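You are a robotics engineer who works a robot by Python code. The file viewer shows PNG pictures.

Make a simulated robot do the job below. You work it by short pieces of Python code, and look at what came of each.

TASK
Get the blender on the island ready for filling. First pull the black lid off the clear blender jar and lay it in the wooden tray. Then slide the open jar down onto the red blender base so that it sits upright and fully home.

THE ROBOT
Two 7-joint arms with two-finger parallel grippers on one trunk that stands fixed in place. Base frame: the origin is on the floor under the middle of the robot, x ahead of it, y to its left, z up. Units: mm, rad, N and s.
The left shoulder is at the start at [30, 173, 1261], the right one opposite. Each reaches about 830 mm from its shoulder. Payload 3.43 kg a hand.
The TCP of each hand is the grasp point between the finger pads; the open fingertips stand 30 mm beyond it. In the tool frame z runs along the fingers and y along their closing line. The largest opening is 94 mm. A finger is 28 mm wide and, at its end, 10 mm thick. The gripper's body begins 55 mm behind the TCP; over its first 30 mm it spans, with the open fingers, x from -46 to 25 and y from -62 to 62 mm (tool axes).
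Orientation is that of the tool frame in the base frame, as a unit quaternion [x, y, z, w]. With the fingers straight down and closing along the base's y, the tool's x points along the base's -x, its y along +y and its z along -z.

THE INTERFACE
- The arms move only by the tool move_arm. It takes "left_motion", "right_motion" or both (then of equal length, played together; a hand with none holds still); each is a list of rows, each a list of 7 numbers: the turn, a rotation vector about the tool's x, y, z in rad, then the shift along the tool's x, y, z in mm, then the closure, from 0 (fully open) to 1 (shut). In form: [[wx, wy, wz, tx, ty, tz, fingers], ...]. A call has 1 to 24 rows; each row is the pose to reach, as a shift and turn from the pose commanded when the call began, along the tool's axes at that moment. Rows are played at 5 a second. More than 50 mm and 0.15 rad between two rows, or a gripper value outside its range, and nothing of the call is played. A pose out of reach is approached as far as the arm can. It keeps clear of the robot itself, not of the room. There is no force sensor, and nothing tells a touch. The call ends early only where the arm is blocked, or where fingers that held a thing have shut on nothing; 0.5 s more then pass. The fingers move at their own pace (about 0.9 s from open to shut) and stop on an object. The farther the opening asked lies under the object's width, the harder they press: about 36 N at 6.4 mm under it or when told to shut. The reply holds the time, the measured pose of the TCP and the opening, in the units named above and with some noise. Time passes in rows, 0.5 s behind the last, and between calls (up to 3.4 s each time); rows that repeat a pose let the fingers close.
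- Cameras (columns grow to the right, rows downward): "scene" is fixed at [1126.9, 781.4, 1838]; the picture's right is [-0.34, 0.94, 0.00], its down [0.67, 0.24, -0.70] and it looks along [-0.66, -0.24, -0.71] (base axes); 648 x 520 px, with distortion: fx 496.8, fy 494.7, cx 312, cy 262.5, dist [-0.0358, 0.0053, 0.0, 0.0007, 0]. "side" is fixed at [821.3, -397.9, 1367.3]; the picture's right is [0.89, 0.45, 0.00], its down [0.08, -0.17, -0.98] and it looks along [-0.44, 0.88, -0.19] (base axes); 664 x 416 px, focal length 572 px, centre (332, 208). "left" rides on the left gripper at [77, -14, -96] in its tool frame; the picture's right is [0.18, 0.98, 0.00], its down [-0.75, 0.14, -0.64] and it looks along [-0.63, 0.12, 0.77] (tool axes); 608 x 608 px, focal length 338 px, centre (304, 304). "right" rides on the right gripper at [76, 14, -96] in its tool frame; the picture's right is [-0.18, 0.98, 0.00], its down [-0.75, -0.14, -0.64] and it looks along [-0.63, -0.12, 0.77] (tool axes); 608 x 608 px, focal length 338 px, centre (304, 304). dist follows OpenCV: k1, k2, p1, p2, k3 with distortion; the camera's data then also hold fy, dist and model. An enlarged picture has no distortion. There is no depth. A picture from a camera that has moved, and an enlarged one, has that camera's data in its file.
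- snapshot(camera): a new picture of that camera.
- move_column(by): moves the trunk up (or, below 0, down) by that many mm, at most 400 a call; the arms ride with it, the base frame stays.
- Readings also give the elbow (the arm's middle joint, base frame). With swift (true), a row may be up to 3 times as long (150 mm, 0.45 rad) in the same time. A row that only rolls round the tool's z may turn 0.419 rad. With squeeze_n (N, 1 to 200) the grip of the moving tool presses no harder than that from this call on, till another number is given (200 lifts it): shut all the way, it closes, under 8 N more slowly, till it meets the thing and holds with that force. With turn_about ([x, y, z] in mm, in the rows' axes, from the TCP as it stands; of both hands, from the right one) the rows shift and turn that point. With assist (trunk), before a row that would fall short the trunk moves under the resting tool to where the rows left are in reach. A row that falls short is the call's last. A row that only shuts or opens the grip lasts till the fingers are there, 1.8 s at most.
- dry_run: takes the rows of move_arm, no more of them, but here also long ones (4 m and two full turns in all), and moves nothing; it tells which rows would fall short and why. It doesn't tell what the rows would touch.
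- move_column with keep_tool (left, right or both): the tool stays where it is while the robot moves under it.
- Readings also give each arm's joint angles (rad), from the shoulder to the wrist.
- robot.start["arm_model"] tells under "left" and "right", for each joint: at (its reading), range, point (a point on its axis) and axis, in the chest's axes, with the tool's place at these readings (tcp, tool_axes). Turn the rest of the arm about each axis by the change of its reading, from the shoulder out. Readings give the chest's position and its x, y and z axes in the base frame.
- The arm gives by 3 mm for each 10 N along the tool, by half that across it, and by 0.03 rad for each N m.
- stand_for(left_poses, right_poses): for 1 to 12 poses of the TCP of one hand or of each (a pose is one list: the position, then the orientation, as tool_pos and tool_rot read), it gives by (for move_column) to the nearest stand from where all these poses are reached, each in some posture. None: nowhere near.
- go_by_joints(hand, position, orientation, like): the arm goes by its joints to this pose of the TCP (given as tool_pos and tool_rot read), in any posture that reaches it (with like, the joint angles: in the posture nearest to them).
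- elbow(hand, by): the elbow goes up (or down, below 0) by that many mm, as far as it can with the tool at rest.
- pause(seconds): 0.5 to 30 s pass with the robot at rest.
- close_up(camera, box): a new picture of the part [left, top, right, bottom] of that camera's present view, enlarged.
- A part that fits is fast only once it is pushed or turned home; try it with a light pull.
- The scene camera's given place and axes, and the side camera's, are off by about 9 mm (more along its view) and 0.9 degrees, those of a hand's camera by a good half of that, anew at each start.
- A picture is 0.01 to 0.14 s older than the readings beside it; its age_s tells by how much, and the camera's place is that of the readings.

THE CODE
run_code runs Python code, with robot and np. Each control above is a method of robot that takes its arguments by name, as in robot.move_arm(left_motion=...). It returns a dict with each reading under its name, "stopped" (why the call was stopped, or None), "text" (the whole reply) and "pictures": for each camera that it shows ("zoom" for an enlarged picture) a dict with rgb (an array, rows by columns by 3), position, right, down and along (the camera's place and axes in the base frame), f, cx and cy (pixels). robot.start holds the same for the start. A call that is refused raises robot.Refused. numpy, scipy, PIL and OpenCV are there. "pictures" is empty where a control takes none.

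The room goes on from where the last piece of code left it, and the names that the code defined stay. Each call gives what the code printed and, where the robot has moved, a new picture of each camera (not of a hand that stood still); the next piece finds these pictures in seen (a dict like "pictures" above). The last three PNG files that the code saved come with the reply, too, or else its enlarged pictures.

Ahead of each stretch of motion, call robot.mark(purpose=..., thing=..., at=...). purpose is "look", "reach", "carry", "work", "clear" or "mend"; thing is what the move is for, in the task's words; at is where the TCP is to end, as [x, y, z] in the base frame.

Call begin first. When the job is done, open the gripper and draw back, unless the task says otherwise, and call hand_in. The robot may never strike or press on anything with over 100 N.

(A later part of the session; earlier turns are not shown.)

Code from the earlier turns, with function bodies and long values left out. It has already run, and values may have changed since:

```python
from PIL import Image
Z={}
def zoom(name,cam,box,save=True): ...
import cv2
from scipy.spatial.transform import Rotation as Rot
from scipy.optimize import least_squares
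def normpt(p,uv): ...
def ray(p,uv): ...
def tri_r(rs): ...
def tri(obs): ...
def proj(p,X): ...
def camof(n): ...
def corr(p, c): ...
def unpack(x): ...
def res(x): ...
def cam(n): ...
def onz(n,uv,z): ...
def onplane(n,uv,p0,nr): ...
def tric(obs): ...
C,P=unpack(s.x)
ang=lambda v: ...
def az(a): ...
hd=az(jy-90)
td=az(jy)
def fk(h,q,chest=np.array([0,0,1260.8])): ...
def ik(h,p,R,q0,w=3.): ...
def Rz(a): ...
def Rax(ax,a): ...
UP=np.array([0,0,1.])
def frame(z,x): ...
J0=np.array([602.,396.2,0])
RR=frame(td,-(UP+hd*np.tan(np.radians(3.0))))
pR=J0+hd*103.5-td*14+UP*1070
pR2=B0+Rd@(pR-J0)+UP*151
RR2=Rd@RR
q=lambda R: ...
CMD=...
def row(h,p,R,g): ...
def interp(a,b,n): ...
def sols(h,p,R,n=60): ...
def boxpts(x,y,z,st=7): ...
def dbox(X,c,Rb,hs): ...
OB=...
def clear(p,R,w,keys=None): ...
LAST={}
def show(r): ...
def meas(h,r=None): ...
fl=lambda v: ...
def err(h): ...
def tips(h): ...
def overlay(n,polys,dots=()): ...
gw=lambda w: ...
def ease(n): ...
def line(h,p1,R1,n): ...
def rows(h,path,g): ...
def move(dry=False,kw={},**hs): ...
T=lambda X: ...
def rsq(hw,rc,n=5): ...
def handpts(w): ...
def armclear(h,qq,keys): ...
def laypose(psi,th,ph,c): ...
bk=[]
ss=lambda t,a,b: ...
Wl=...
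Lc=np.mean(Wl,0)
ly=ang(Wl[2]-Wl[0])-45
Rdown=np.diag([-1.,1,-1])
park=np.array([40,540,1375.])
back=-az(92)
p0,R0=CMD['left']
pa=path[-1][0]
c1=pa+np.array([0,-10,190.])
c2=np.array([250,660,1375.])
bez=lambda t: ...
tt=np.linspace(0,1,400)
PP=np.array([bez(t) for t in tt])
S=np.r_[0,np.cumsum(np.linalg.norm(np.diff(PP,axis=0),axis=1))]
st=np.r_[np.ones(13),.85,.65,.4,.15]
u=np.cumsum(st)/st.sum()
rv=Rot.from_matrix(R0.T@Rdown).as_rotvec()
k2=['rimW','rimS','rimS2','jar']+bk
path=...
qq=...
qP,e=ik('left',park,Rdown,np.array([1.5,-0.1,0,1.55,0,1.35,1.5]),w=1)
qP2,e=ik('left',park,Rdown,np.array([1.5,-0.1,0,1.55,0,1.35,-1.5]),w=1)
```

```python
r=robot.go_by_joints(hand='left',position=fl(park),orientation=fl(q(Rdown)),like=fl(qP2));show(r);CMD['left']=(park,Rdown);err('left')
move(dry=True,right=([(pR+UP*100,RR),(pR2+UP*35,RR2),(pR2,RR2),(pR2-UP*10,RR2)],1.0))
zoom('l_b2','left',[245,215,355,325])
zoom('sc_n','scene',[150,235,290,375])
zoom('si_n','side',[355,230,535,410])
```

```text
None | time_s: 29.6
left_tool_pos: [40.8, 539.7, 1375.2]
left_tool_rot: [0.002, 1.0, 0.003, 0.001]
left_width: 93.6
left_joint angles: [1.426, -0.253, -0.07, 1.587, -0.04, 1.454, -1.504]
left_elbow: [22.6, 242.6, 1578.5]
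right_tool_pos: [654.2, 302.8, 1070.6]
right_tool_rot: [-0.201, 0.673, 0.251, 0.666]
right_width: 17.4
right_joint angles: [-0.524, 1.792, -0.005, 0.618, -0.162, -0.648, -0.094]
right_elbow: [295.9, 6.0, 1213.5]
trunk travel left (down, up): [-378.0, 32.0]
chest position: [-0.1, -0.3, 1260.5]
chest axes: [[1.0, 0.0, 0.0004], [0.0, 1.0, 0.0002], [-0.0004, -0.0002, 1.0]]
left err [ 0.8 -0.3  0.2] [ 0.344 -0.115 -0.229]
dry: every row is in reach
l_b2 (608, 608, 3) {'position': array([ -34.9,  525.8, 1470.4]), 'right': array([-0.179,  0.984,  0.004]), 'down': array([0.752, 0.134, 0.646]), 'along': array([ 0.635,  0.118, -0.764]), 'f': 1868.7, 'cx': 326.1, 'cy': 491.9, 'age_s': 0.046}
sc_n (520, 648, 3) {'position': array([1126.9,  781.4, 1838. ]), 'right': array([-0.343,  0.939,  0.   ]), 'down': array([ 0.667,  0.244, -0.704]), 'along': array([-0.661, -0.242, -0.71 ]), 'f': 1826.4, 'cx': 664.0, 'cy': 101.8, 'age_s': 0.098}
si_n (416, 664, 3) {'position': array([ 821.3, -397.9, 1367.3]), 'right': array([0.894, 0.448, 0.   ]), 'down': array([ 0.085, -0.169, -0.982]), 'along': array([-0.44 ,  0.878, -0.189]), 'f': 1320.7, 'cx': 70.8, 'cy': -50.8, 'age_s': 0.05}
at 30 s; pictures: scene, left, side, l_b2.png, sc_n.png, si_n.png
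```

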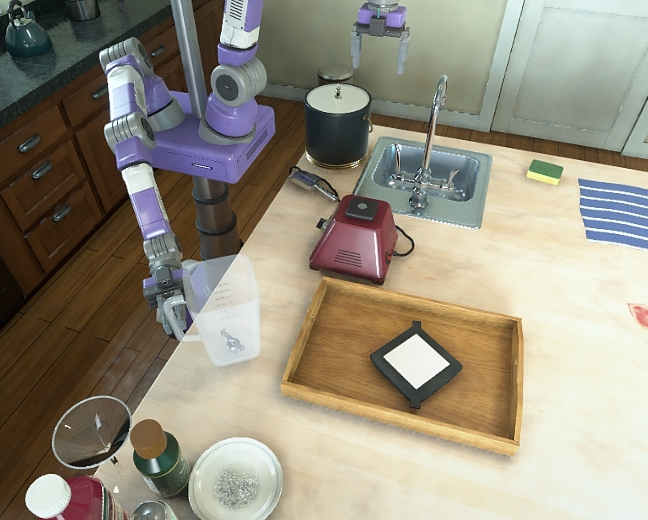

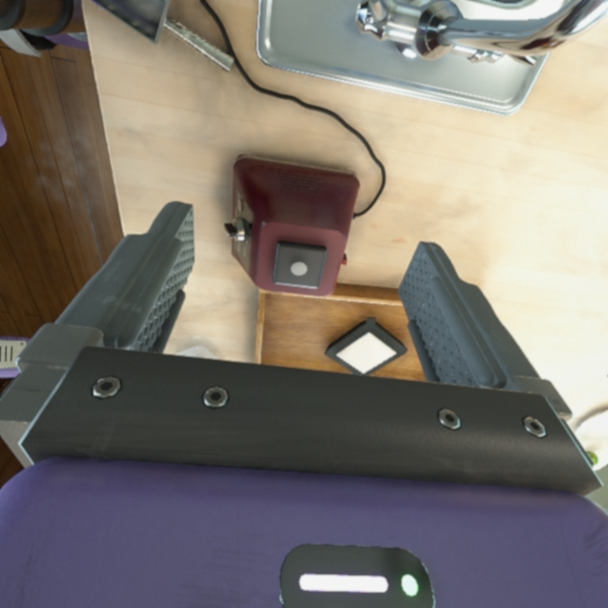

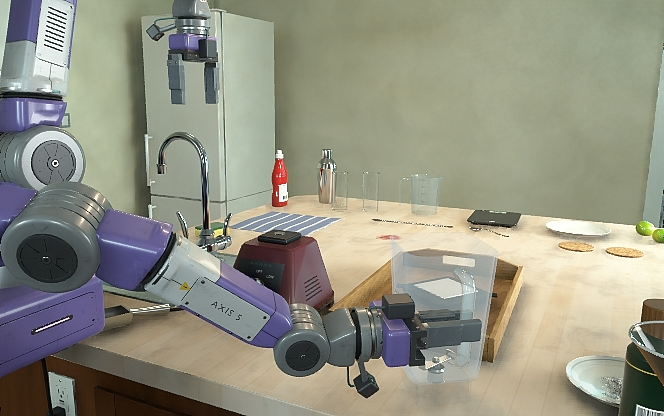

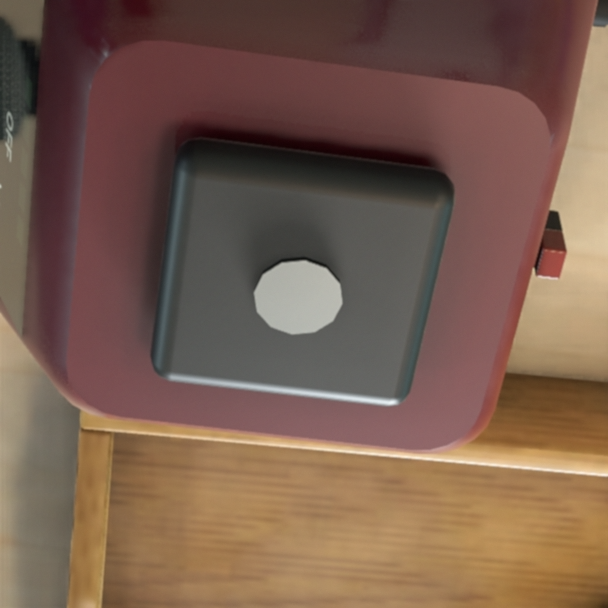

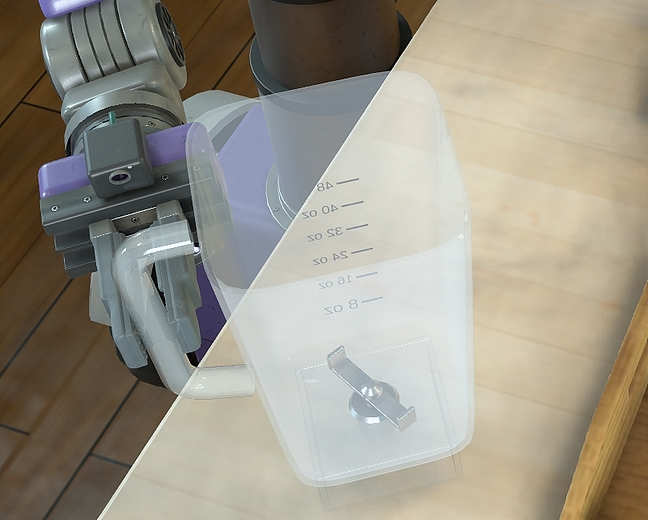

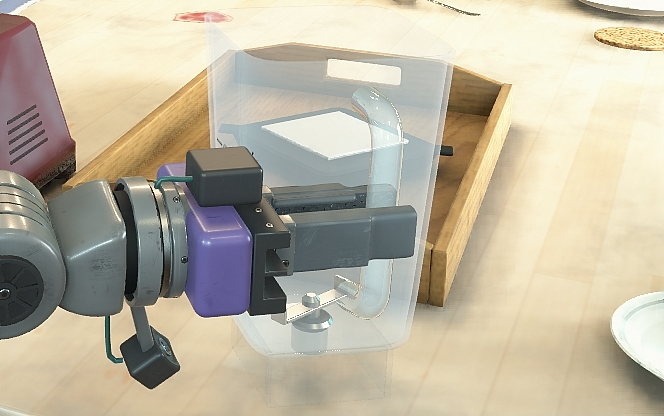

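```python
print('coup',tric([('sc_boss',(322.5,200)),('si_boss',(330,133)),('l_base',(442,268)),('l_b2',(298.5,297))]),onz('l_b2',(298.5,297),1088.3))
def edge(n,a,b,z): A,B_=onz(n,a,z),onz(n,b,z);return A,B_,round(((ang(B_-A)+45)%90)-45,2)
for nm,a,b,z in (('red -x',(150,41),(495,86),1072),('red +x',(115,416),(420,450),1072),('red -y',(88,110),(68,375),1072),('red +y',(550,160),(492,405),1072),
                 ('boss -x',(200,139),(430,167),1076),('boss +x',(175,382),(390,405),1084),('boss -y',(175,165),(152,355),1079),('boss +y',(453,195),(411,385),1082)):
    print(nm,*edge('l_b2',a,b,z))
for nm,a,b,z in (('red +x',(130,342),(420,399),1072),('red -x',(230,101),(510,154),1072),('boss -x',(255,124),(450,162),1084),('boss -y',(231,135),(176,260),1082),('boss +y',(465,185),(416,320),1080)):
    print('sc',nm,*edge('sc_boss',a,b,z))
RJ0=np.stack([hd,td,UP],1);OJ0=J0+UP*921
JM={'nut':P['nut'],'oz8':P['oz8'],'skA':P['skA'],'skB':P['skB'],'skD':P['skD']}
for k,o in {'oz48':[('si_h',(83,121)),('l_jar',(277,380))],'oz40':[('si_h',(85,162)),('l_jar',(283,343))],
 'b1a':[('sc_foot',(222,185)),('si_jar2',(266,206))],'b1b':[('sc_foot',(254,165)),('si_jar2',(242,197))],
 'b2a':[('sc_foot',(368,305)),('si_jar2',(367,157))],'b2b':[('sc_foot',(400,282)),('si_jar2',(346,150))]}.items():
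    JM[k],e=tric(o);print(k,e)
JM['skC']=onz('sc_foot',(501,423),921)
JM={k:RJ0.T@(v-OJ0) for k,v in JM.items()}
for k,v in JM.items():print(k,v)
zoom('sc_o','scene',[195,275,275,378])
zoom('si_o','side',[385,325,495,410])
zoom('si_o2','side',[380,228,510,310])
```

```text
coup (array([ 222.939,  567.921, 1088.433]), [0.2, 0.3, 0.1, 0.4]) [ 223.462  567.824 1088.3  ]
red -x [ 169.089  524.071 1072.   ] [ 167.457  606.153 1072.   ] 1.14
red +x [ 280.494  526.763 1072.   ] [ 279.134  610.832 1072.   ] 0.93
red -y [ 189.312  511.422 1072.   ] [ 268.704  513.102 1072.   ] 1.21
red +y [ 184.832  623.994 1072.   ] [ 260.753  626.961 1072.   ] 2.24
boss -x [ 190.526  538.659 1076.   ] [ 189.2    594.665 1076.   ] 1.36
boss +x [ 257.542  540.938 1084.   ] [ 256.146  597.429 1084.   ] 1.42
boss -y [ 196.78   533.522 1079.   ] [ 253.556  534.24  1079.   ] 0.72
boss +y [ 192.502  600.678 1082.   ] [ 250.312  601.975 1082.   ] 1.29
sc red +x [ 278.825  530.295 1072.   ] [ 276.183  610.982 1072.   ] 1.87
sc red -x [ 167.757  526.132 1072.   ] [ 165.885  608.79  1072.   ] 1.3
sc boss -x [ 190.758  539.7   1084.   ] [ 189.867  596.297 1084.   ] 0.9
sc boss -y [ 195.269  534.029 1082.   ] [ 253.103  535.241 1082.   ] 1.2
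sc boss +y [ 193.54   601.883 1080.   ] [ 254.232  603.544 1080.   ] 1.57
oz48 [0.2, 0.2]
oz40 [0.3, 0.3]
b1a [0.3, 0.3]
b1b [0.0, 0.0]
b2a [0.4, 0.4]
b2b [0.0, 0.0]
nut [ 0.037 -0.255 54.124]
oz8 [-17.23  -55.894  60.835]
skA [ 40.013 -39.786  -0.056]
skB [-38.868 -39.984  -0.008]
skD [41.155 41.032  0.054]
oz48 [-16.969 -62.336 159.247]
oz40 [-16.744 -60.799 140.649]
b1a [ 21.532 -25.23   57.788]
b1b [ 11.044 -30.712  56.596]
b2a [-10.383  29.049  57.818]
b2b [-20.54   23.99   56.845]
skC [-40.745  41.388   0.   ]
sc_o (520, 648, 3) {'position': array([1126.9,  781.4, 1838. ]), 'right': array([-0.343,  0.939,  0.   ]), 'down': array([ 0.667,  0.244, -0.704]), 'along': array([-0.661, -0.242, -0.71 ]), 'f': 2484.2, 'cx': 710.4, 'cy': -62.7, 'age_s': 0.098}
si_o (416, 664, 3) {'position': array([ 821.3, -397.9, 1367.3]), 'right': array([0.894, 0.448, 0.   ]), 'down': array([ 0.085, -0.169, -0.982]), 'along': array([-0.44 ,  0.878, -0.189]), 'f': 2796.9, 'cx': -196.6, 'cy': -572.6, 'age_s': 0.05}
si_o2 (416, 664, 3) {'position': array([ 821.3, -397.9, 1367.3]), 'right': array([0.894, 0.448, 0.   ]), 'down': array([ 0.085, -0.169, -0.982]), 'along': array([-0.44 ,  0.878, -0.189]), 'f': 2899.2, 'cx': -241.3, 'cy': -101.5, 'age_s': 0.05}
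at 30 s; pictures: sc_o.png, si_o.png, si_o2.png
```

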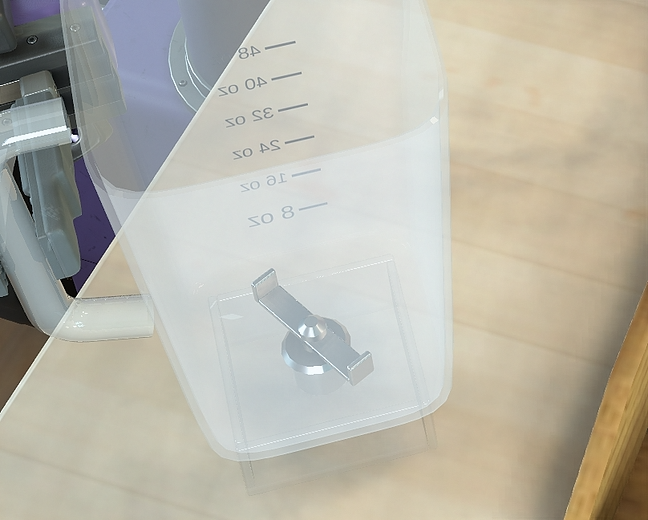

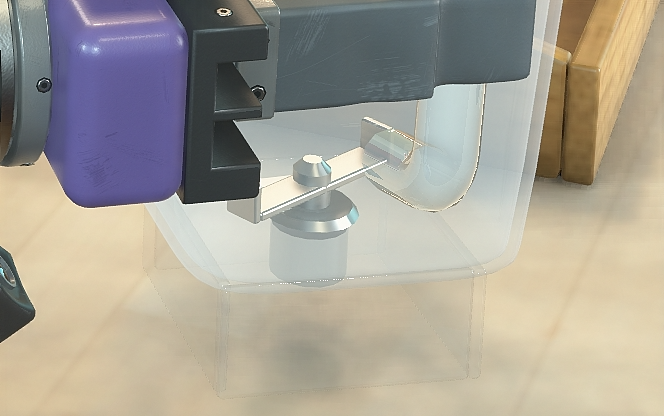

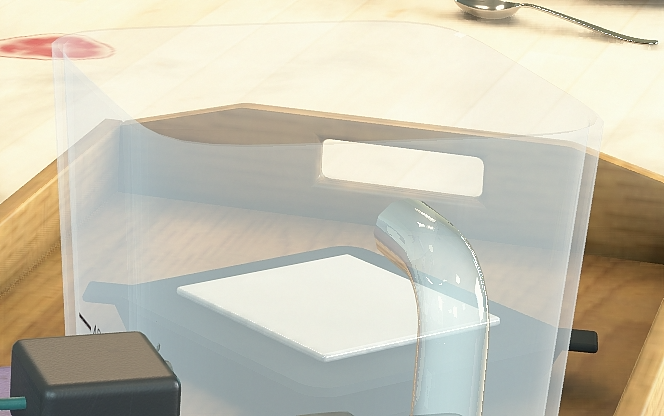

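```python
for k,sg in (('skA',(1,-1)),('skB',(-1,-1)),('skC',(-1,1)),('skD',(1,1))): JM[k]=np.array([sg[0]*40.5,sg[1]*40.5,0])
def fitjar(obs,O0,R0):
    def f(x):
        R=Rot.from_rotvec(x[3:]).as_matrix()@R0;r=[]
        for n,k,uv in obs:
            c=cam(n);X=O0+x[:3]+R@JM[k];r+=list((proj(c,X)-uv)/c['f']*np.linalg.norm(X-c['position']))
        return np.array(r)
    s=least_squares(f,np.zeros(6),loss='soft_l1',f_scale=.6);R=Rot.from_rotvec(s.x[3:]).as_matrix()@R0
    print('jar',O0+s.x[:3],'yaw',ang(R[:,0]),'axis lean deg',np.degrees(R[:2,2]),'res',np.abs(s.fun).reshape(-1,2).max(1).round(1))
    return O0+s.x[:3],R
OJ,RJ=fitjar([('sc_o','nut',(312,320)),('sc_o','oz8',(327,204)),('sc_o','oz48',(295,42)),('sc_o','oz40',(302,73)),('sc_o','b1a',(251,282)),('sc_o','b1b',(273,268)),('sc_o','b2a',(348,366)),('sc_o','b2b',(370,351)),('sc_o','skD',(249,495)),('sc_o','skC',(438,446)),
('si_o','nut',(313,158)),('si_o','b2b',(363,117)),('si_o','skA',(218,398)),('si_o','skD',(480,377)),('si_o2','oz48',(79,315))],OJ0,RJ0)
p,R=meas('right');err('right')
oT=R.T@(OJ-p);RT_=R.T@RJ;print(oT,RT_)
B0=np.array([223.0,568.0,0]);by=1.3
RG=Rz(by)@RT_.T;pG=B0+UP*1072-RG@oT;print(pG,RG)
```

```text
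jar [605.935 395.618 921.033] yaw -54.192405496096825 axis lean deg [-0.296  0.035] res [0.5 0.3 0.1 0.7 0.1 0.3 0.4 0.1 0.4 0.7 0.5 0.1 0.9 0.6 0.2]
right err [-0.032 -0.864  3.6  ] [ 1.272  0.019 -0.314]
[156.65   92.331  15.835] [[-0.074  0.008 -0.997]
 [-0.997 -0.026  0.074]
 [-0.026  1.     0.009]]
[ 327.342  555.774 1221.26 ] [[-0.074 -0.996 -0.048]
 [ 0.006 -0.049  0.999]
 [-0.997  0.074  0.009]]
at 30 s; pictures: none, as the robot has not moved
```

```python
p0,R0=CMD['right'];RH=Rax([0,1,0],1.0)@RG;pH=B0+UP*(1072+38)-RG@oT
w0=p0-205*R0[:,2];w1=pH-205*RH[:,2];rv=Rot.from_matrix(RH@R0.T).as_rotvec()
n=24;path=[]
for t in np.arange(1,n+1)/n:
    u=ss(t,.12,1);R_=Rot.from_rotvec(rv*u).as_matrix()@R0
    w=w0+(w1-w0)*u+az(48)*20*np.sin(np.pi*u);w[2]=w0[2]+(w1[2]+10-w0[2])*ss(t,0,.62)-10*ss(t,.75,1)
    path.append((w+205*R_[:,2],R_))
jarl=np.concatenate([boxpts((-41,41),(-41,41),(0,30),14),boxpts((-58,58),(-58,58),(30,100),20)])
k3=['rimW','rimS','rimS2']+bk
for p_,R_ in path:
    X=(jarl@RT_.T+oT)@R_.T+p_;a={k:int(dbox(X,*OB[k]).min()) for k in k3};b=clear(p_,R_,17,k3)
    print(p_.round(),min(a,key=a.get),min(a.values()),min(b.values()),int(np.linalg.norm(p_-205*R_[:,2]-[30,-173.4,1261])))
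if 'every row' in move(dry=True,right=(path,1.0)):
    robot.mark(purpose='carry',thing='open blender jar to the red blender base',at=fl(pG))
    move(right=(path,1.0))
    zoom('sc_p','scene',[310,110,420,245])
    zoom('si_p','side',[210,105,350,255])
    zoom('l_p','left',[225,215,375,365])
```

```text
[ 654.  304. 1070.] rimS 54 208 611
[ 654.  304. 1077.] rimS 54 211 609
[ 654.  304. 1088.] rimS 54 216 605
[ 652.  307. 1103.] rimS 51 220 602
[ 648.  314. 1120.] rimS2 44 221 598
[ 640.  326. 1138.] rimS2 41 220 596
[ 630.  340. 1158.] rimS2 46 220 594
[ 618.  358. 1178.] rimS2 45 215 593
[ 603.  377. 1198.] rimS2 56 211 594
[ 587.  397. 1216.] rimS2 74 208 595
[ 568.  418. 1233.] rimS2 91 207 597
[ 547.  438. 1247.] rimS2 106 206 599
[ 524.  458. 1258.] b5 101 206 602
[ 501.  476. 1265.] b5 84 195 604
[ 476.  492. 1268.] b5 65 176 605
[ 451.  506. 1268.] b5 51 157 606
[ 427.  518. 1268.] boss 37 141 606
[ 404.  529. 1268.] boss 32 128 606
[ 383.  537. 1268.] boss 31 118 607
[ 364.  544. 1266.] boss 30 109 607
[ 349.  549. 1264.] boss 28 103 607
[ 337.  553. 1262.] boss 25 98 607
[ 330.  555. 1260.] boss 24 96 607
[ 327.  556. 1259.] boss 23 95 607
dry: every row is in reach
None | time_s: 35.3
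left_tool_pos: [41.2, 540.7, 1375.5]
left_tool_rot: [0.002, 1.0, 0.002, 0.0]
left_width: 93.6
left_joint angles: [1.426, -0.253, -0.07, 1.587, -0.04, 1.454, -1.504]
left_elbow: [21.0, 238.6, 1578.8]
right_tool_pos: [328.5, 554.8, 1260.6]
right_tool_rot: [-0.488, 0.507, 0.536, 0.467]
right_width: 17.6
right_joint angles: [-0.908, 1.56, 0.307, 0.689, -1.454, -0.511, 0.944]
right_elbow: [219.0, 80.8, 1322.6]
right joints allow a turn about the tool's z of: [2.094, -4.014]
trunk travel left (down, up): [-378.0, 32.0]
chest position: [0.2, 1.4, 1261.0]
chest axes: [[1.0, 0.0, -0.0001], [0.0, 1.0, -0.0004], [0.0001, 0.0004, 1.0]]
right err [ 1.158 -0.974  1.34 ] [ 0.002 -0.198  0.08 ]
sc_p (520, 648, 3) {'position': array([1126.9,  781.4, 1838. ]), 'right': array([-0.343,  0.939,  0.   ]), 'down': array([ 0.667,  0.244, -0.704]), 'along': array([-0.661, -0.242, -0.71 ]), 'f': 1893.9, 'cx': 121.1, 'cy': 586.5, 'age_s': 0.095}
si_p (416, 664, 3) {'position': array([ 821.3, -397.9, 1367.3]), 'right': array([0.894, 0.448, 0.   ]), 'down': array([ 0.085, -0.169, -0.982]), 'along': array([-0.44 ,  0.878, -0.189]), 'f': 1584.9, 'cx': 476.2, 'cy': 285.7, 'age_s': 0.046}
l_p (608, 608, 3) {'position': array([ -35.5,  525.5, 1471.1]), 'right': array([-0.181,  0.984,  0.003]), 'down': array([0.753, 0.137, 0.644]), 'along': array([ 0.633,  0.118, -0.765]), 'f': 1370.4, 'cx': 320.2, 'cy': 360.7, 'age_s': 0.042}
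at 35 s; pictures: scene, right, side, sc_p.png, si_p.png, l_p.png
```

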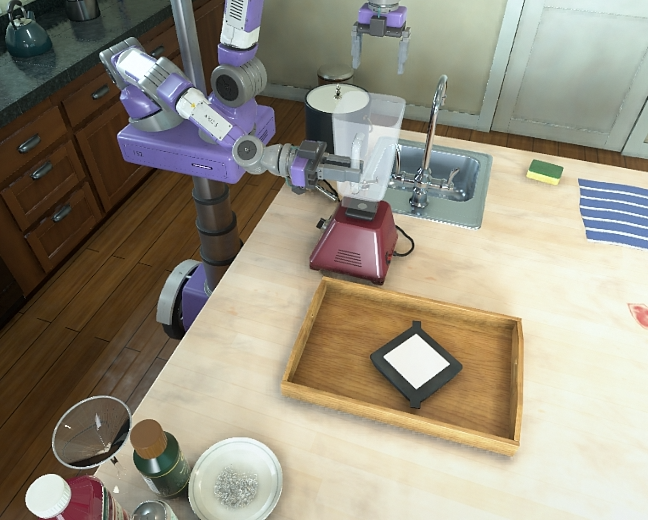

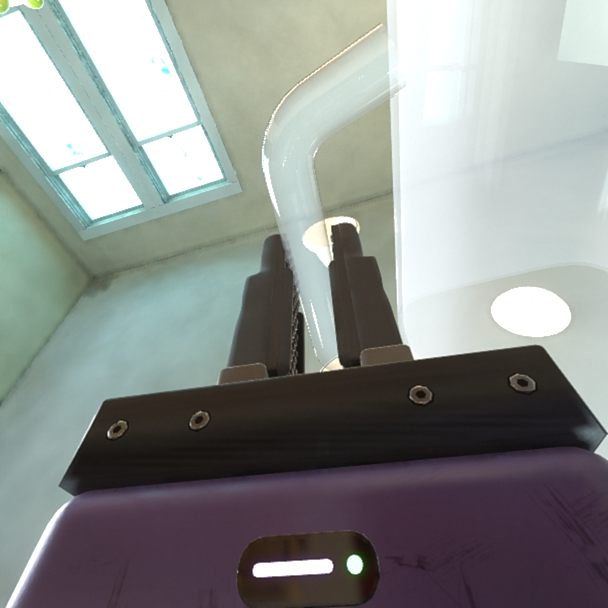

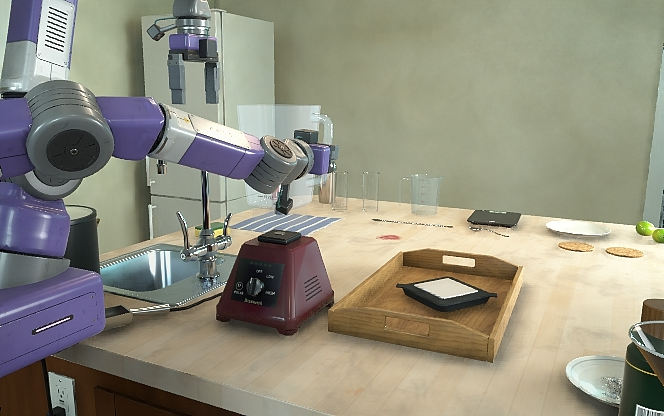

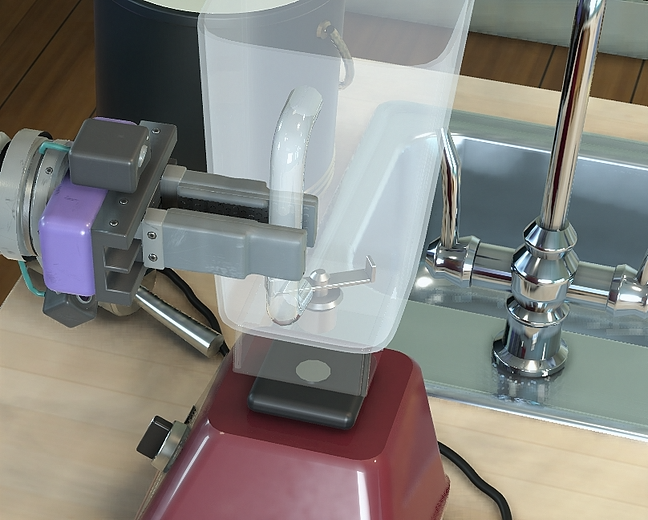

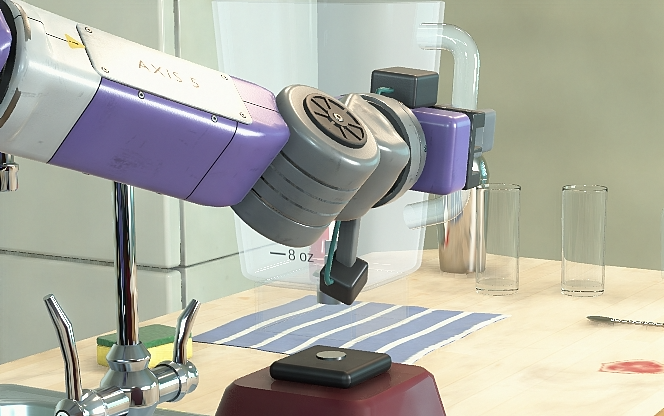

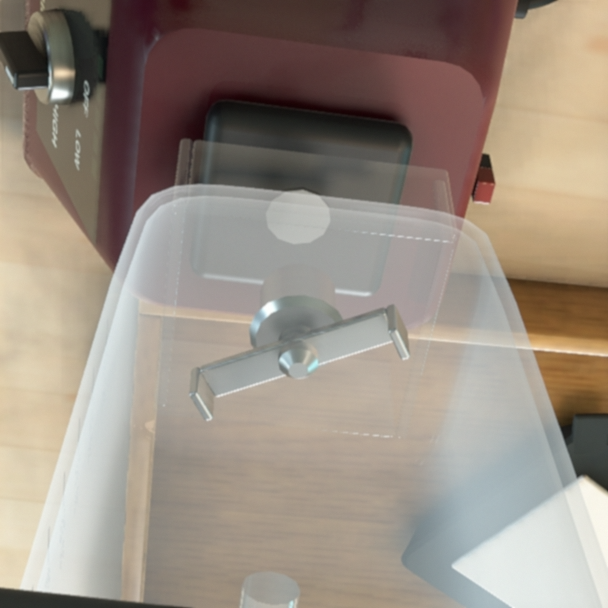

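```python
COUP=np.array([222.94,567.92,1088.4])
def anchor(n,uv):
    d=np.array(uv)-proj(cam(n),COUP);print(n,'anchor shift px',d);Z[n]=dict(Z[n]);Z[n]['cx']+=d[0];Z[n]['cy']+=d[1]
anchor('l_p',(298,217));anchor('sc_p',(313,370));anchor('si_p',(331,354))
p,R=meas('right');Op,Rp=p+R@oT,R@RT_;print('pred',Op,ang(Rp[:,0]),np.degrees(Rp[:2,2]))
OJ,RJ=fitjar([('l_p','skB',(181,138)),('l_p','skC',(449,170)),('sc_p','skA',(233,371)),('sc_p','skD',(365,397)),('l_p','nut',(298,363)),('sc_p','nut',(319,273)),('l_p','b1a',(209,421)),('l_p','b1b',(190,394)),('l_p','b2a',(408,358)),('l_p','b2b',(392,329)),('si_p','oz8',(270,253))],Op,Rp)
def jarpolys(O,R):
    sq=lambda hw,z:[O+R@np.array([a*hw,b*hw,z]) for a,b in((1,1),(-1,1),(-1,-1),(1,-1),(1,1))]
    rim=np.c_[rsq(65.5,20),np.full(20,222)];rim=np.r_[rim,rim[:1]]
    return [sq(40.5,0),list(rim@R.T+O)]
zoom('si_q','side',[215,90,355,250]);overlay('si_q',jarpolys(OJ,RJ))
zoom('sc_q','scene',[315,80,425,235]);overlay('sc_q',jarpolys(OJ,RJ))
zoom('sc_q2','scene',[330,172,395,228])
```

```text
l_p anchor shift px [-2.781 -2.953]
sc_p anchor shift px [ 0.174 -0.232]
si_p anchor shift px [-0.533 -0.295]
pred [ 222.062  566.88  1112.816] 1.3805840160853473 [ 0.802 -0.   ]
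jar [ 224.835  568.191 1110.421] yaw 1.4124366458015212 axis lean deg [-0.037  0.147] res [1.2 1.3 0.3 0.4 1.3 0.7 0.7 1.1 1.5 0.3 0.5]
si_q (416, 664, 3) {'position': array([ 821.3, -397.9, 1367.3]), 'right': array([0.894, 0.448, 0.   ]), 'down': array([ 0.085, -0.169, -0.982]), 'along': array([-0.44 ,  0.878, -0.189]), 'f': 1485.8, 'cx': 454.2, 'cy': 306.8, 'age_s': 0.046}
sc_q (520, 648, 3) {'position': array([1126.9,  781.4, 1838. ]), 'right': array([-0.343,  0.939,  0.   ]), 'down': array([ 0.667,  0.244, -0.704]), 'along': array([-0.661, -0.242, -0.71 ]), 'f': 1646.7, 'cx': 130.6, 'cy': 611.2, 'age_s': 0.095}
sc_q2 (520, 648, 3) {'position': array([1126.9,  781.4, 1838. ]), 'right': array([-0.343,  0.939,  0.   ]), 'down': array([ 0.667,  0.244, -0.704]), 'along': array([-0.661, -0.242, -0.71 ]), 'f': 4574.4, 'cx': -141.6, 'cy': 838.3, 'age_s': 0.095}
at 35 s; pictures: si_q.png, sc_q.png, sc_q2.png
```

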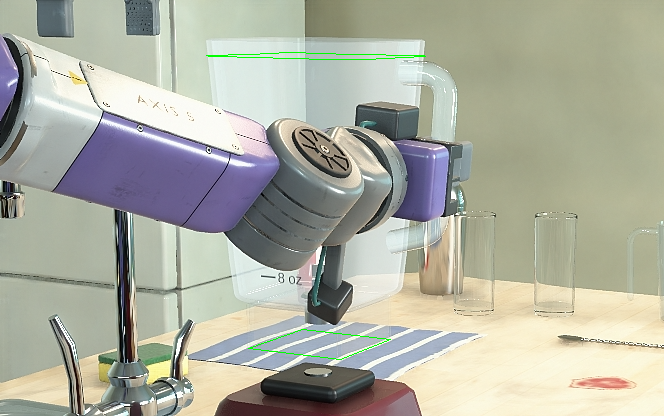

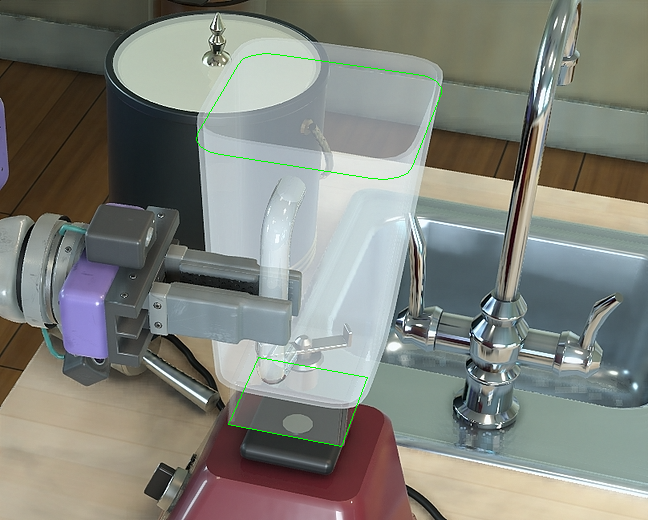

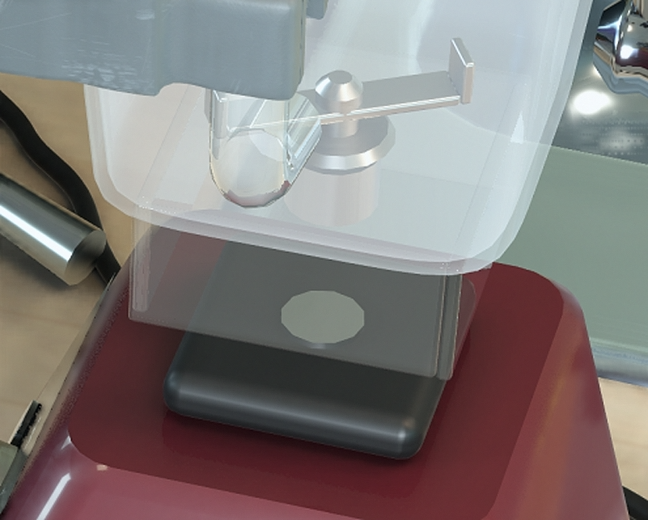

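```python
p0,R0=CMD['right'];dxy=np.array([-1.7,-0.2,0]);n=12
path=[(p0+dxy*ss(t,0,.4)-UP*41*ss(t,0,1),R0) for t in np.arange(1,n+1)/n]
robot.mark(purpose='work',thing='slide the open jar down onto the red blender base',at=fl(path[-1][0]))
HOV=(OJ.copy(),RJ.copy(),meas('right'))
move(right=(path,1.0))
zoom('sc_r','scene',[330,172,395,228])
zoom('si_r','side',[225,185,335,254])
zoom('l_r','left',[225,205,375,355])
```

```text
None | time_s: 37.9
left_tool_pos: [41.3, 540.3, 1375.6]
left_tool_rot: [0.002, 1.0, 0.003, 0.0]
left_width: 93.6
left_joint angles: [1.426, -0.253, -0.072, 1.587, -0.04, 1.454, -1.504]
left_elbow: [21.0, 238.6, 1578.8]
right_tool_pos: [325.7, 554.7, 1222.4]
right_tool_rot: [-0.485, 0.508, 0.537, 0.467]
right_width: 17.5
right_joint angles: [-0.888, 1.628, 0.328, 0.688, -1.398, -0.538, 0.838]
right_elbow: [222.6, 85.9, 1300.8]
right joints allow a turn about the tool's z of: [2.094, -4.014]
trunk travel left (down, up): [-378.0, 32.0]
chest position: [0.2, 1.0, 1261.1]
chest axes: [[1.0, 0.0, -0.0002], [0.0, 1.0, 0.0], [0.0002, 0.0, 1.0]]
right err [ 0.058 -0.874  4.14 ] [ 0.159  0.096 -0.097]
sc_r (520, 648, 3) {'position': array([1126.9,  781.4, 1838. ]), 'right': array([-0.343,  0.939,  0.   ]), 'down': array([ 0.667,  0.244, -0.704]), 'along': array([-0.661, -0.242, -0.71 ]), 'f': 4574.4, 'cx': -141.6, 'cy': 838.3, 'age_s': 0.096}
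si_r (416, 664, 3) {'position': array([ 821.3, -397.9, 1367.3]), 'right': array([0.894, 0.448, 0.   ]), 'down': array([ 0.085, -0.169, -0.982]), 'along': array([-0.44 ,  0.878, -0.189]), 'f': 3445.4, 'cx': 645.5, 'cy': 138.7, 'age_s': 0.048}
l_r (608, 608, 3) {'position': array([ -35.5,  525. , 1471.3]), 'right': array([-0.181,  0.984,  0.003]), 'down': array([0.753, 0.136, 0.644]), 'along': array([ 0.633,  0.119, -0.765]), 'f': 1370.4, 'cx': 320.2, 'cy': 401.3, 'age_s': 0.043}
at 38 s; pictures: scene, right, side, sc_r.png, si_r.png, l_r.png
```

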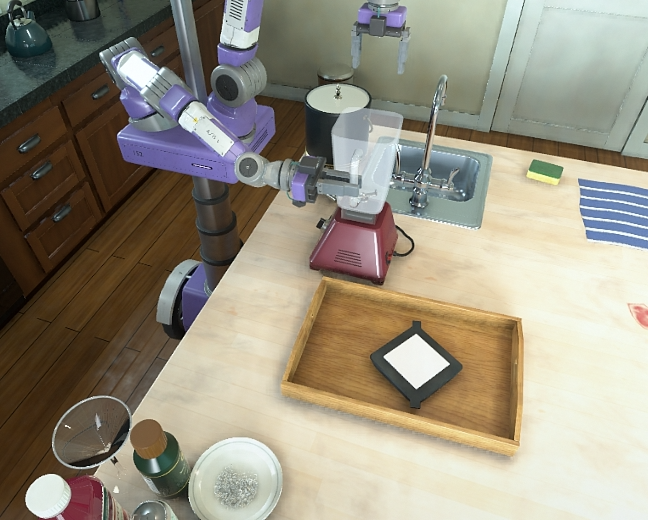

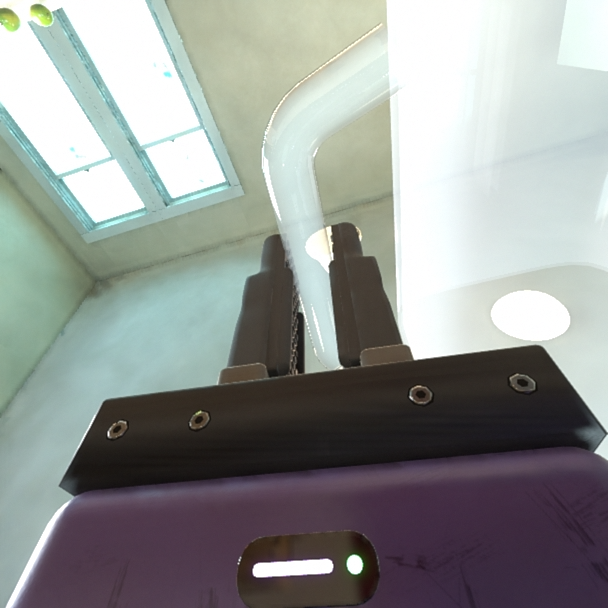

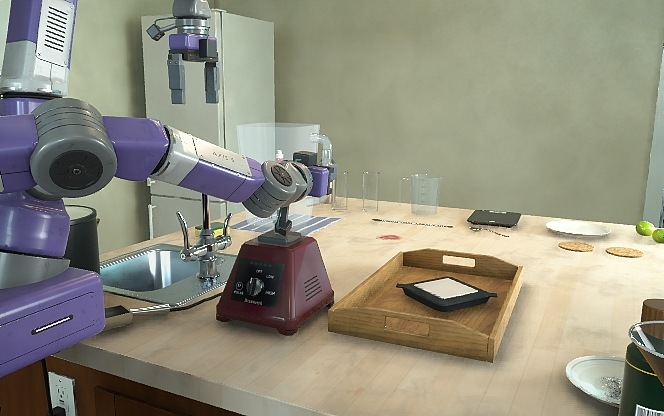

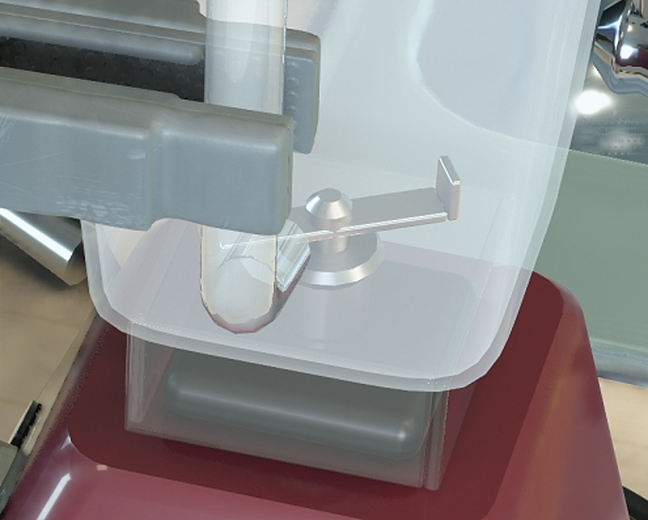

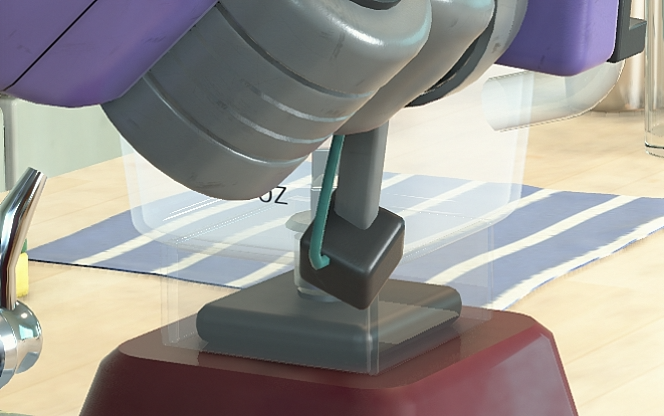

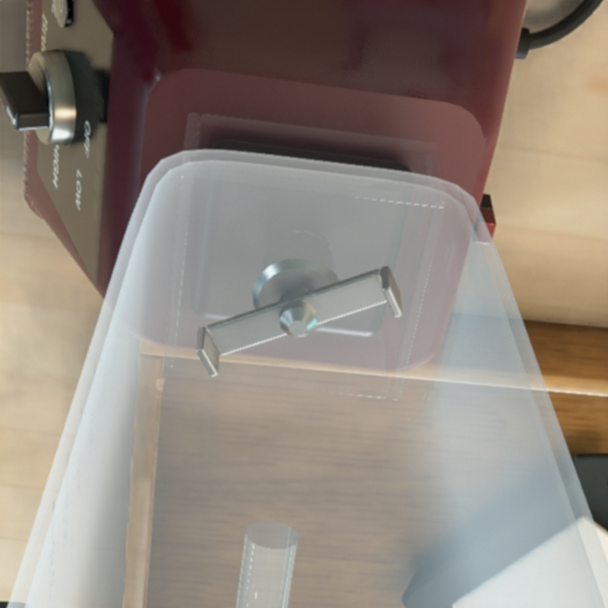

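```python
def shiftto(n,ref,box):
    # image shift of a static patch between two zooms of the same scale
    a=cv2.cvtColor(Z[ref]['rgb'],cv2.COLOR_RGB2GRAY)[box[1]:box[3],box[0]:box[2]];b=cv2.cvtColor(Z[n]['rgb'],cv2.COLOR_RGB2GRAY)
    m=cv2.matchTemplate(b,a,cv2.TM_CCOEFF_NORMED);_,v,_,l=cv2.minMaxLoc(m);return np.array(l)-box[:2],v
d,v=shiftto('l_r','l_p',[5,5,130,150]);print(d,v);anchor('l_r',np.array([298,217])+d)
OS,RS=fitjar([('l_r','skB',(189,112)),('l_r','skC',(438,142)),('sc_r','skA',(125,429)),('sc_r','skD',(439,490)),('l_r','nut',(298,322)),('sc_r','nut',(328,195)),('l_r','b1a',(214,377)),('l_r','b1b',(196,350)),('l_r','b2a',(400,316)),('l_r','b2b',(386,289)),('sc_r','b2a',(457,181)),('sc_r','b2b',(443,156)),('si_r','skB',(162,345)),('si_r','skA',(377,374)),('si_r','skD',(492,319))],B0+UP*1072,Rz(by))
zoom('si_s','side',[240,215,320,265])
im=Z['si_s']['rgb'].astype(float);Image.fromarray(np.clip((im/255)**0.7*290,0,255).astype(np.uint8)).resize((1162,728),Image.BICUBIC).save('si_s.png')
```

```text
[ 1 40] 0.9880901575088501
l_r anchor shift px [-2.788 -3.278]
jar [ 222.483  567.889 1073.02 ] yaw 1.7893129860128414 axis lean deg [0.315 0.072] res [0.9 0.5 0.6 0.7 1.2 0.5 0.2 1.1 1.1 0.9 0.8 0.1 0.6 0.1 0.3]
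si_s (416, 664, 3) {'position': array([ 821.3, -397.9, 1367.3]), 'right': array([0.894, 0.448, 0.   ]), 'down': array([ 0.085, -0.169, -0.982]), 'along': array([-0.44 ,  0.878, -0.189]), 'f': 4743.2, 'cx': 763.6, 'cy': -57.6, 'age_s': 0.048}
at 38 s; pictures: si_s.png
```

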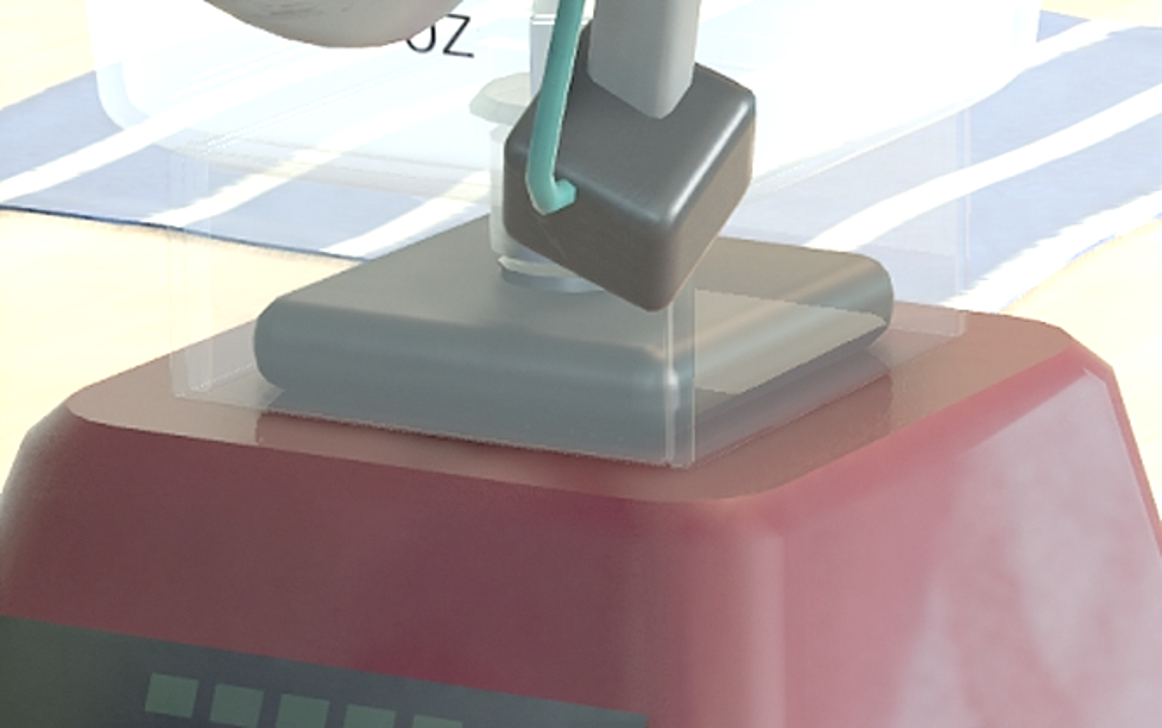

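```python
pS,RSd=CMD['right']
pP,RP=pS-UP*3.5,Rax([0,1,0],-1.2)@RSd
robot.mark(purpose='work',thing='press the jar fully home on the red blender base',at=fl(pP))
move(right=(line('right',pP,RP,4),1.0))
zoom('sc_t','scene',[330,172,395,228])
zoom('si_t','side',[225,185,335,254])
zoom('l_t','left',[225,205,375,355])
def sub(n,ref,box):
    a=cv2.cvtColor(Z[ref]['rgb'],cv2.COLOR_RGB2GRAY)[box[1]:box[3],box[0]:box[2]];b=cv2.cvtColor(Z[n]['rgb'],cv2.COLOR_RGB2GRAY)
    m=cv2.matchTemplate(b,a,cv2.TM_CCOEFF_NORMED);_,v,_,(x,y)=cv2.minMaxLoc(m)
    pk=lambda l,c,r:(l-r)/(2*(l-2*c+r))
    return np.array([x+pk(*m[y,x-1:x+2])-box[0],y+pk(*m[y-1:y+2,x])-box[1]]),round(v,2)
print('scene nut',sub('sc_t','sc_r',[305,180,360,240]),'side oz',sub('si_t','si_r',[268,190,292,210]),'left',sub('l_t','l_r',[240,255,410,345]),sub('l_t','l_r',[5,45,110,190]))
```

```text
None | time_s: 39.0
left_tool_pos: [39.8, 539.0, 1375.5]
left_tool_rot: [0.002, 1.0, 0.003, 0.001]
left_width: 93.6
left_joint angles: [1.426, -0.253, -0.07, 1.588, -0.04, 1.454, -1.504]
left_elbow: [21.0, 238.6, 1578.8]
right_tool_pos: [325.3, 554.6, 1222.3]
right_tool_rot: [-0.485, 0.507, 0.536, 0.47]
right_width: 17.5
right_joint angles: [-0.89, 1.63, 0.332, 0.686, -1.391, -0.536, 0.826]
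right_elbow: [224.4, 85.4, 1301.6]
right joints allow a turn about the tool's z of: [2.094, -3.84]
trunk travel left (down, up): [-378.0, 32.0]
chest position: [-0.2, 0.2, 1261.0]
chest axes: [[1.0, 0.0, 0.0001], [0.0, 1.0, 0.0005], [-0.0001, -0.0005, 1.0]]
right err [-0.342 -0.974  7.54 ] [ 0.332  1.012 -0.275]
sc_t (520, 648, 3) {'position': array([1126.9,  781.4, 1838. ]), 'right': array([-0.343,  0.939,  0.   ]), 'down': array([ 0.667,  0.244, -0.704]), 'along': array([-0.661, -0.242, -0.71 ]), 'f': 4574.4, 'cx': -141.6, 'cy': 838.3, 'age_s': 0.063}
si_t (416, 664, 3) {'position': array([ 821.3, -397.9, 1367.3]), 'right': array([0.894, 0.448, 0.   ]), 'down': array([ 0.085, -0.169, -0.982]), 'along': array([-0.44 ,  0.878, -0.189]), 'f': 3445.4, 'cx': 645.5, 'cy': 138.7, 'age_s': 0.082}
l_t (608, 608, 3) {'position': array([ -35.8,  524.7, 1470.2]), 'right': array([-0.179,  0.984,  0.006]), 'down': array([0.752, 0.133, 0.645]), 'along': array([ 0.634,  0.12 , -0.764]), 'f': 1370.4, 'cx': 320.2, 'cy': 401.3, 'age_s': 0.044}
scene nut (array([-0.17 , -0.439], dtype=float32), 0.95) side oz (array([-0.976, -0.135], dtype=float32), 0.98) left (array([ 1.138, -0.486], dtype=float32), 0.98) (array([1.211, 0.317], dtype=float32), 0.99)
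at 39 s; pictures: scene, side, sc_t.png, si_t.png, l_t.png
```

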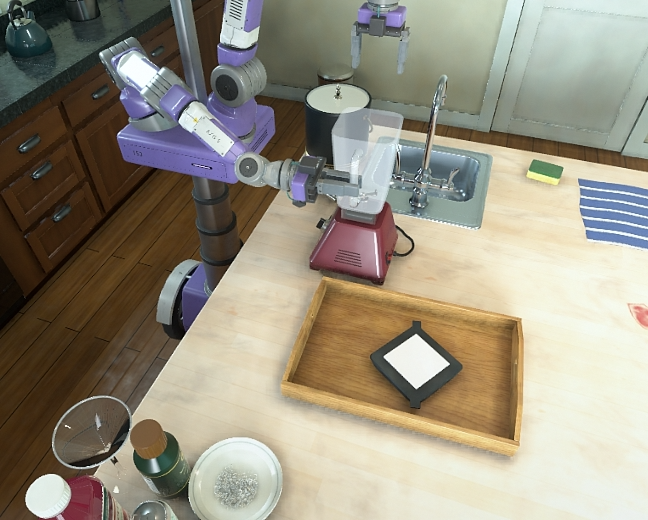

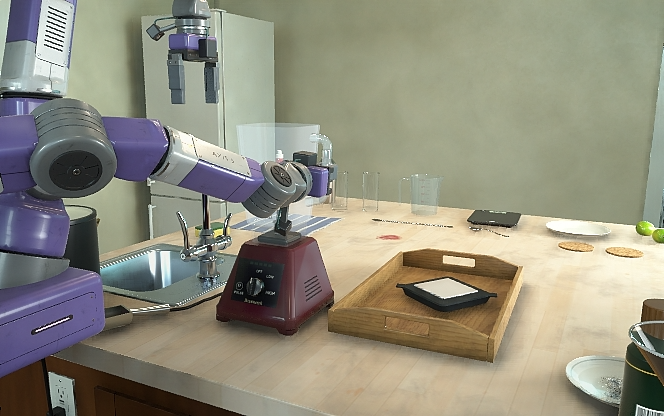

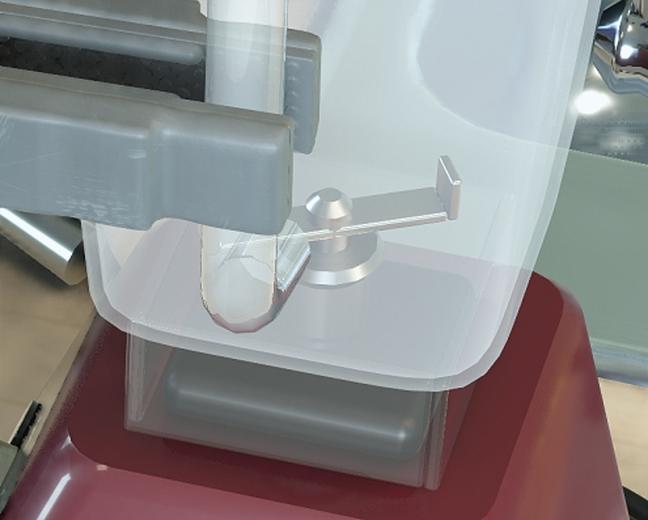

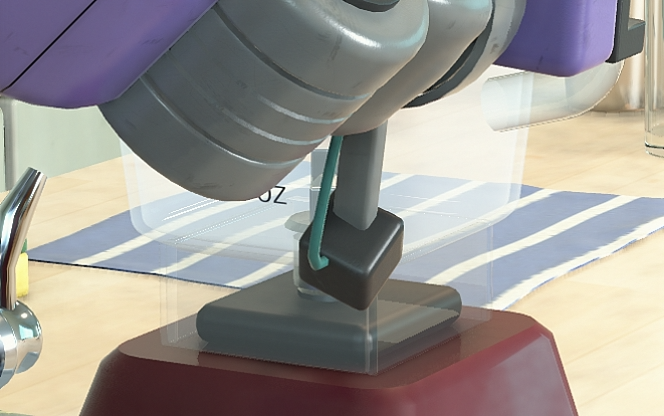

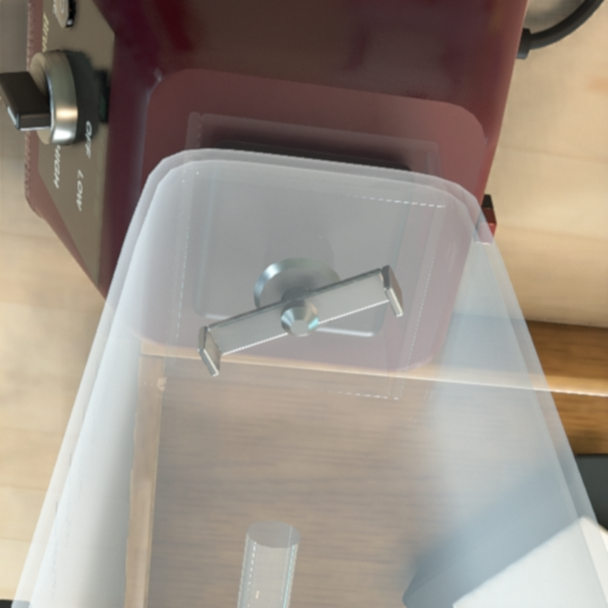

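```python
pU=pS+UP*5.8
robot.mark(purpose='work',thing='light pull to check the jar on the red blender base',at=fl(pU))
move(right=(line('right',pU,RSd,4),1.0))
zoom('sc_u','scene',[330,172,395,228])
zoom('si_u','side',[225,185,335,254])
zoom('l_u','left',[225,205,375,355],save=False)
print('scene nut',sub('sc_u','sc_r',[305,180,360,240]),'side oz',sub('si_u','si_r',[268,190,292,210]),'left',sub('l_u','l_r',[240,255,410,345]),sub('l_u','l_r',[5,45,110,190]))
```

```text
None | time_s: 40.3
left_tool_pos: [41.4, 540.7, 1375.3]
left_tool_rot: [0.002, 1.0, 0.002, 0.0]
left_width: 93.6
left_joint angles: [1.426, -0.253, -0.072, 1.587, -0.04, 1.456, -1.504]
left_elbow: [21.0, 238.6, 1578.8]
right_tool_pos: [325.4, 555.1, 1223.3]
right_tool_rot: [-0.485, 0.51, 0.536, 0.467]
right_width: 17.4
right_joint angles: [-0.89, 1.621, 0.328, 0.695, -1.393, -0.531, 0.836]
right_elbow: [221.4, 84.1, 1301.1]
right joints allow a turn about the tool's z of: [2.094, -4.014]
trunk travel left (down, up): [-378.0, 32.0]
chest position: [0.7, 1.2, 1261.7]
chest axes: [[1.0, 0.0, -0.0002], [0.0, 1.0, -0.0003], [0.0002, 0.0003, 1.0]]
right err [-0.242 -0.474 -0.76 ] [-0.022  0.147 -0.261]
sc_u (520, 648, 3) {'position': array([1126.9,  781.4, 1838. ]), 'right': array([-0.343,  0.939,  0.   ]), 'down': array([ 0.667,  0.244, -0.704]), 'along': array([-0.661, -0.242, -0.71 ]), 'f': 4574.4, 'cx': -141.6, 'cy': 838.3, 'age_s': 0.047}
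si_u (416, 664, 3) {'position': array([ 821.3, -397.9, 1367.3]), 'right': array([0.894, 0.448, 0.   ]), 'down': array([ 0.085, -0.169, -0.982]), 'along': array([-0.44 ,  0.878, -0.189]), 'f': 3445.4, 'cx': 645.5, 'cy': 138.7, 'age_s': 0.066}
l_u (608, 608, 3) {'position': array([ -34.5,  525.6, 1470.5]), 'right': array([-0.181,  0.984,  0.004]), 'down': array([0.752, 0.136, 0.645]), 'along': array([ 0.633,  0.12 , -0.764]), 'f': 1370.4, 'cx': 320.2, 'cy': 401.3, 'age_s': 0.028}
scene nut (array([ 2.128, -9.079], dtype=float32), 0.98) side oz (array([-1.784, -8.073], dtype=float32), 0.92) left (array([0.271, 2.036], dtype=float32), 0.97) (array([-0.724, -0.139], dtype=float32), 0.99)
at 40 s; pictures: scene, right, side, sc_u.png, si_u.png
```

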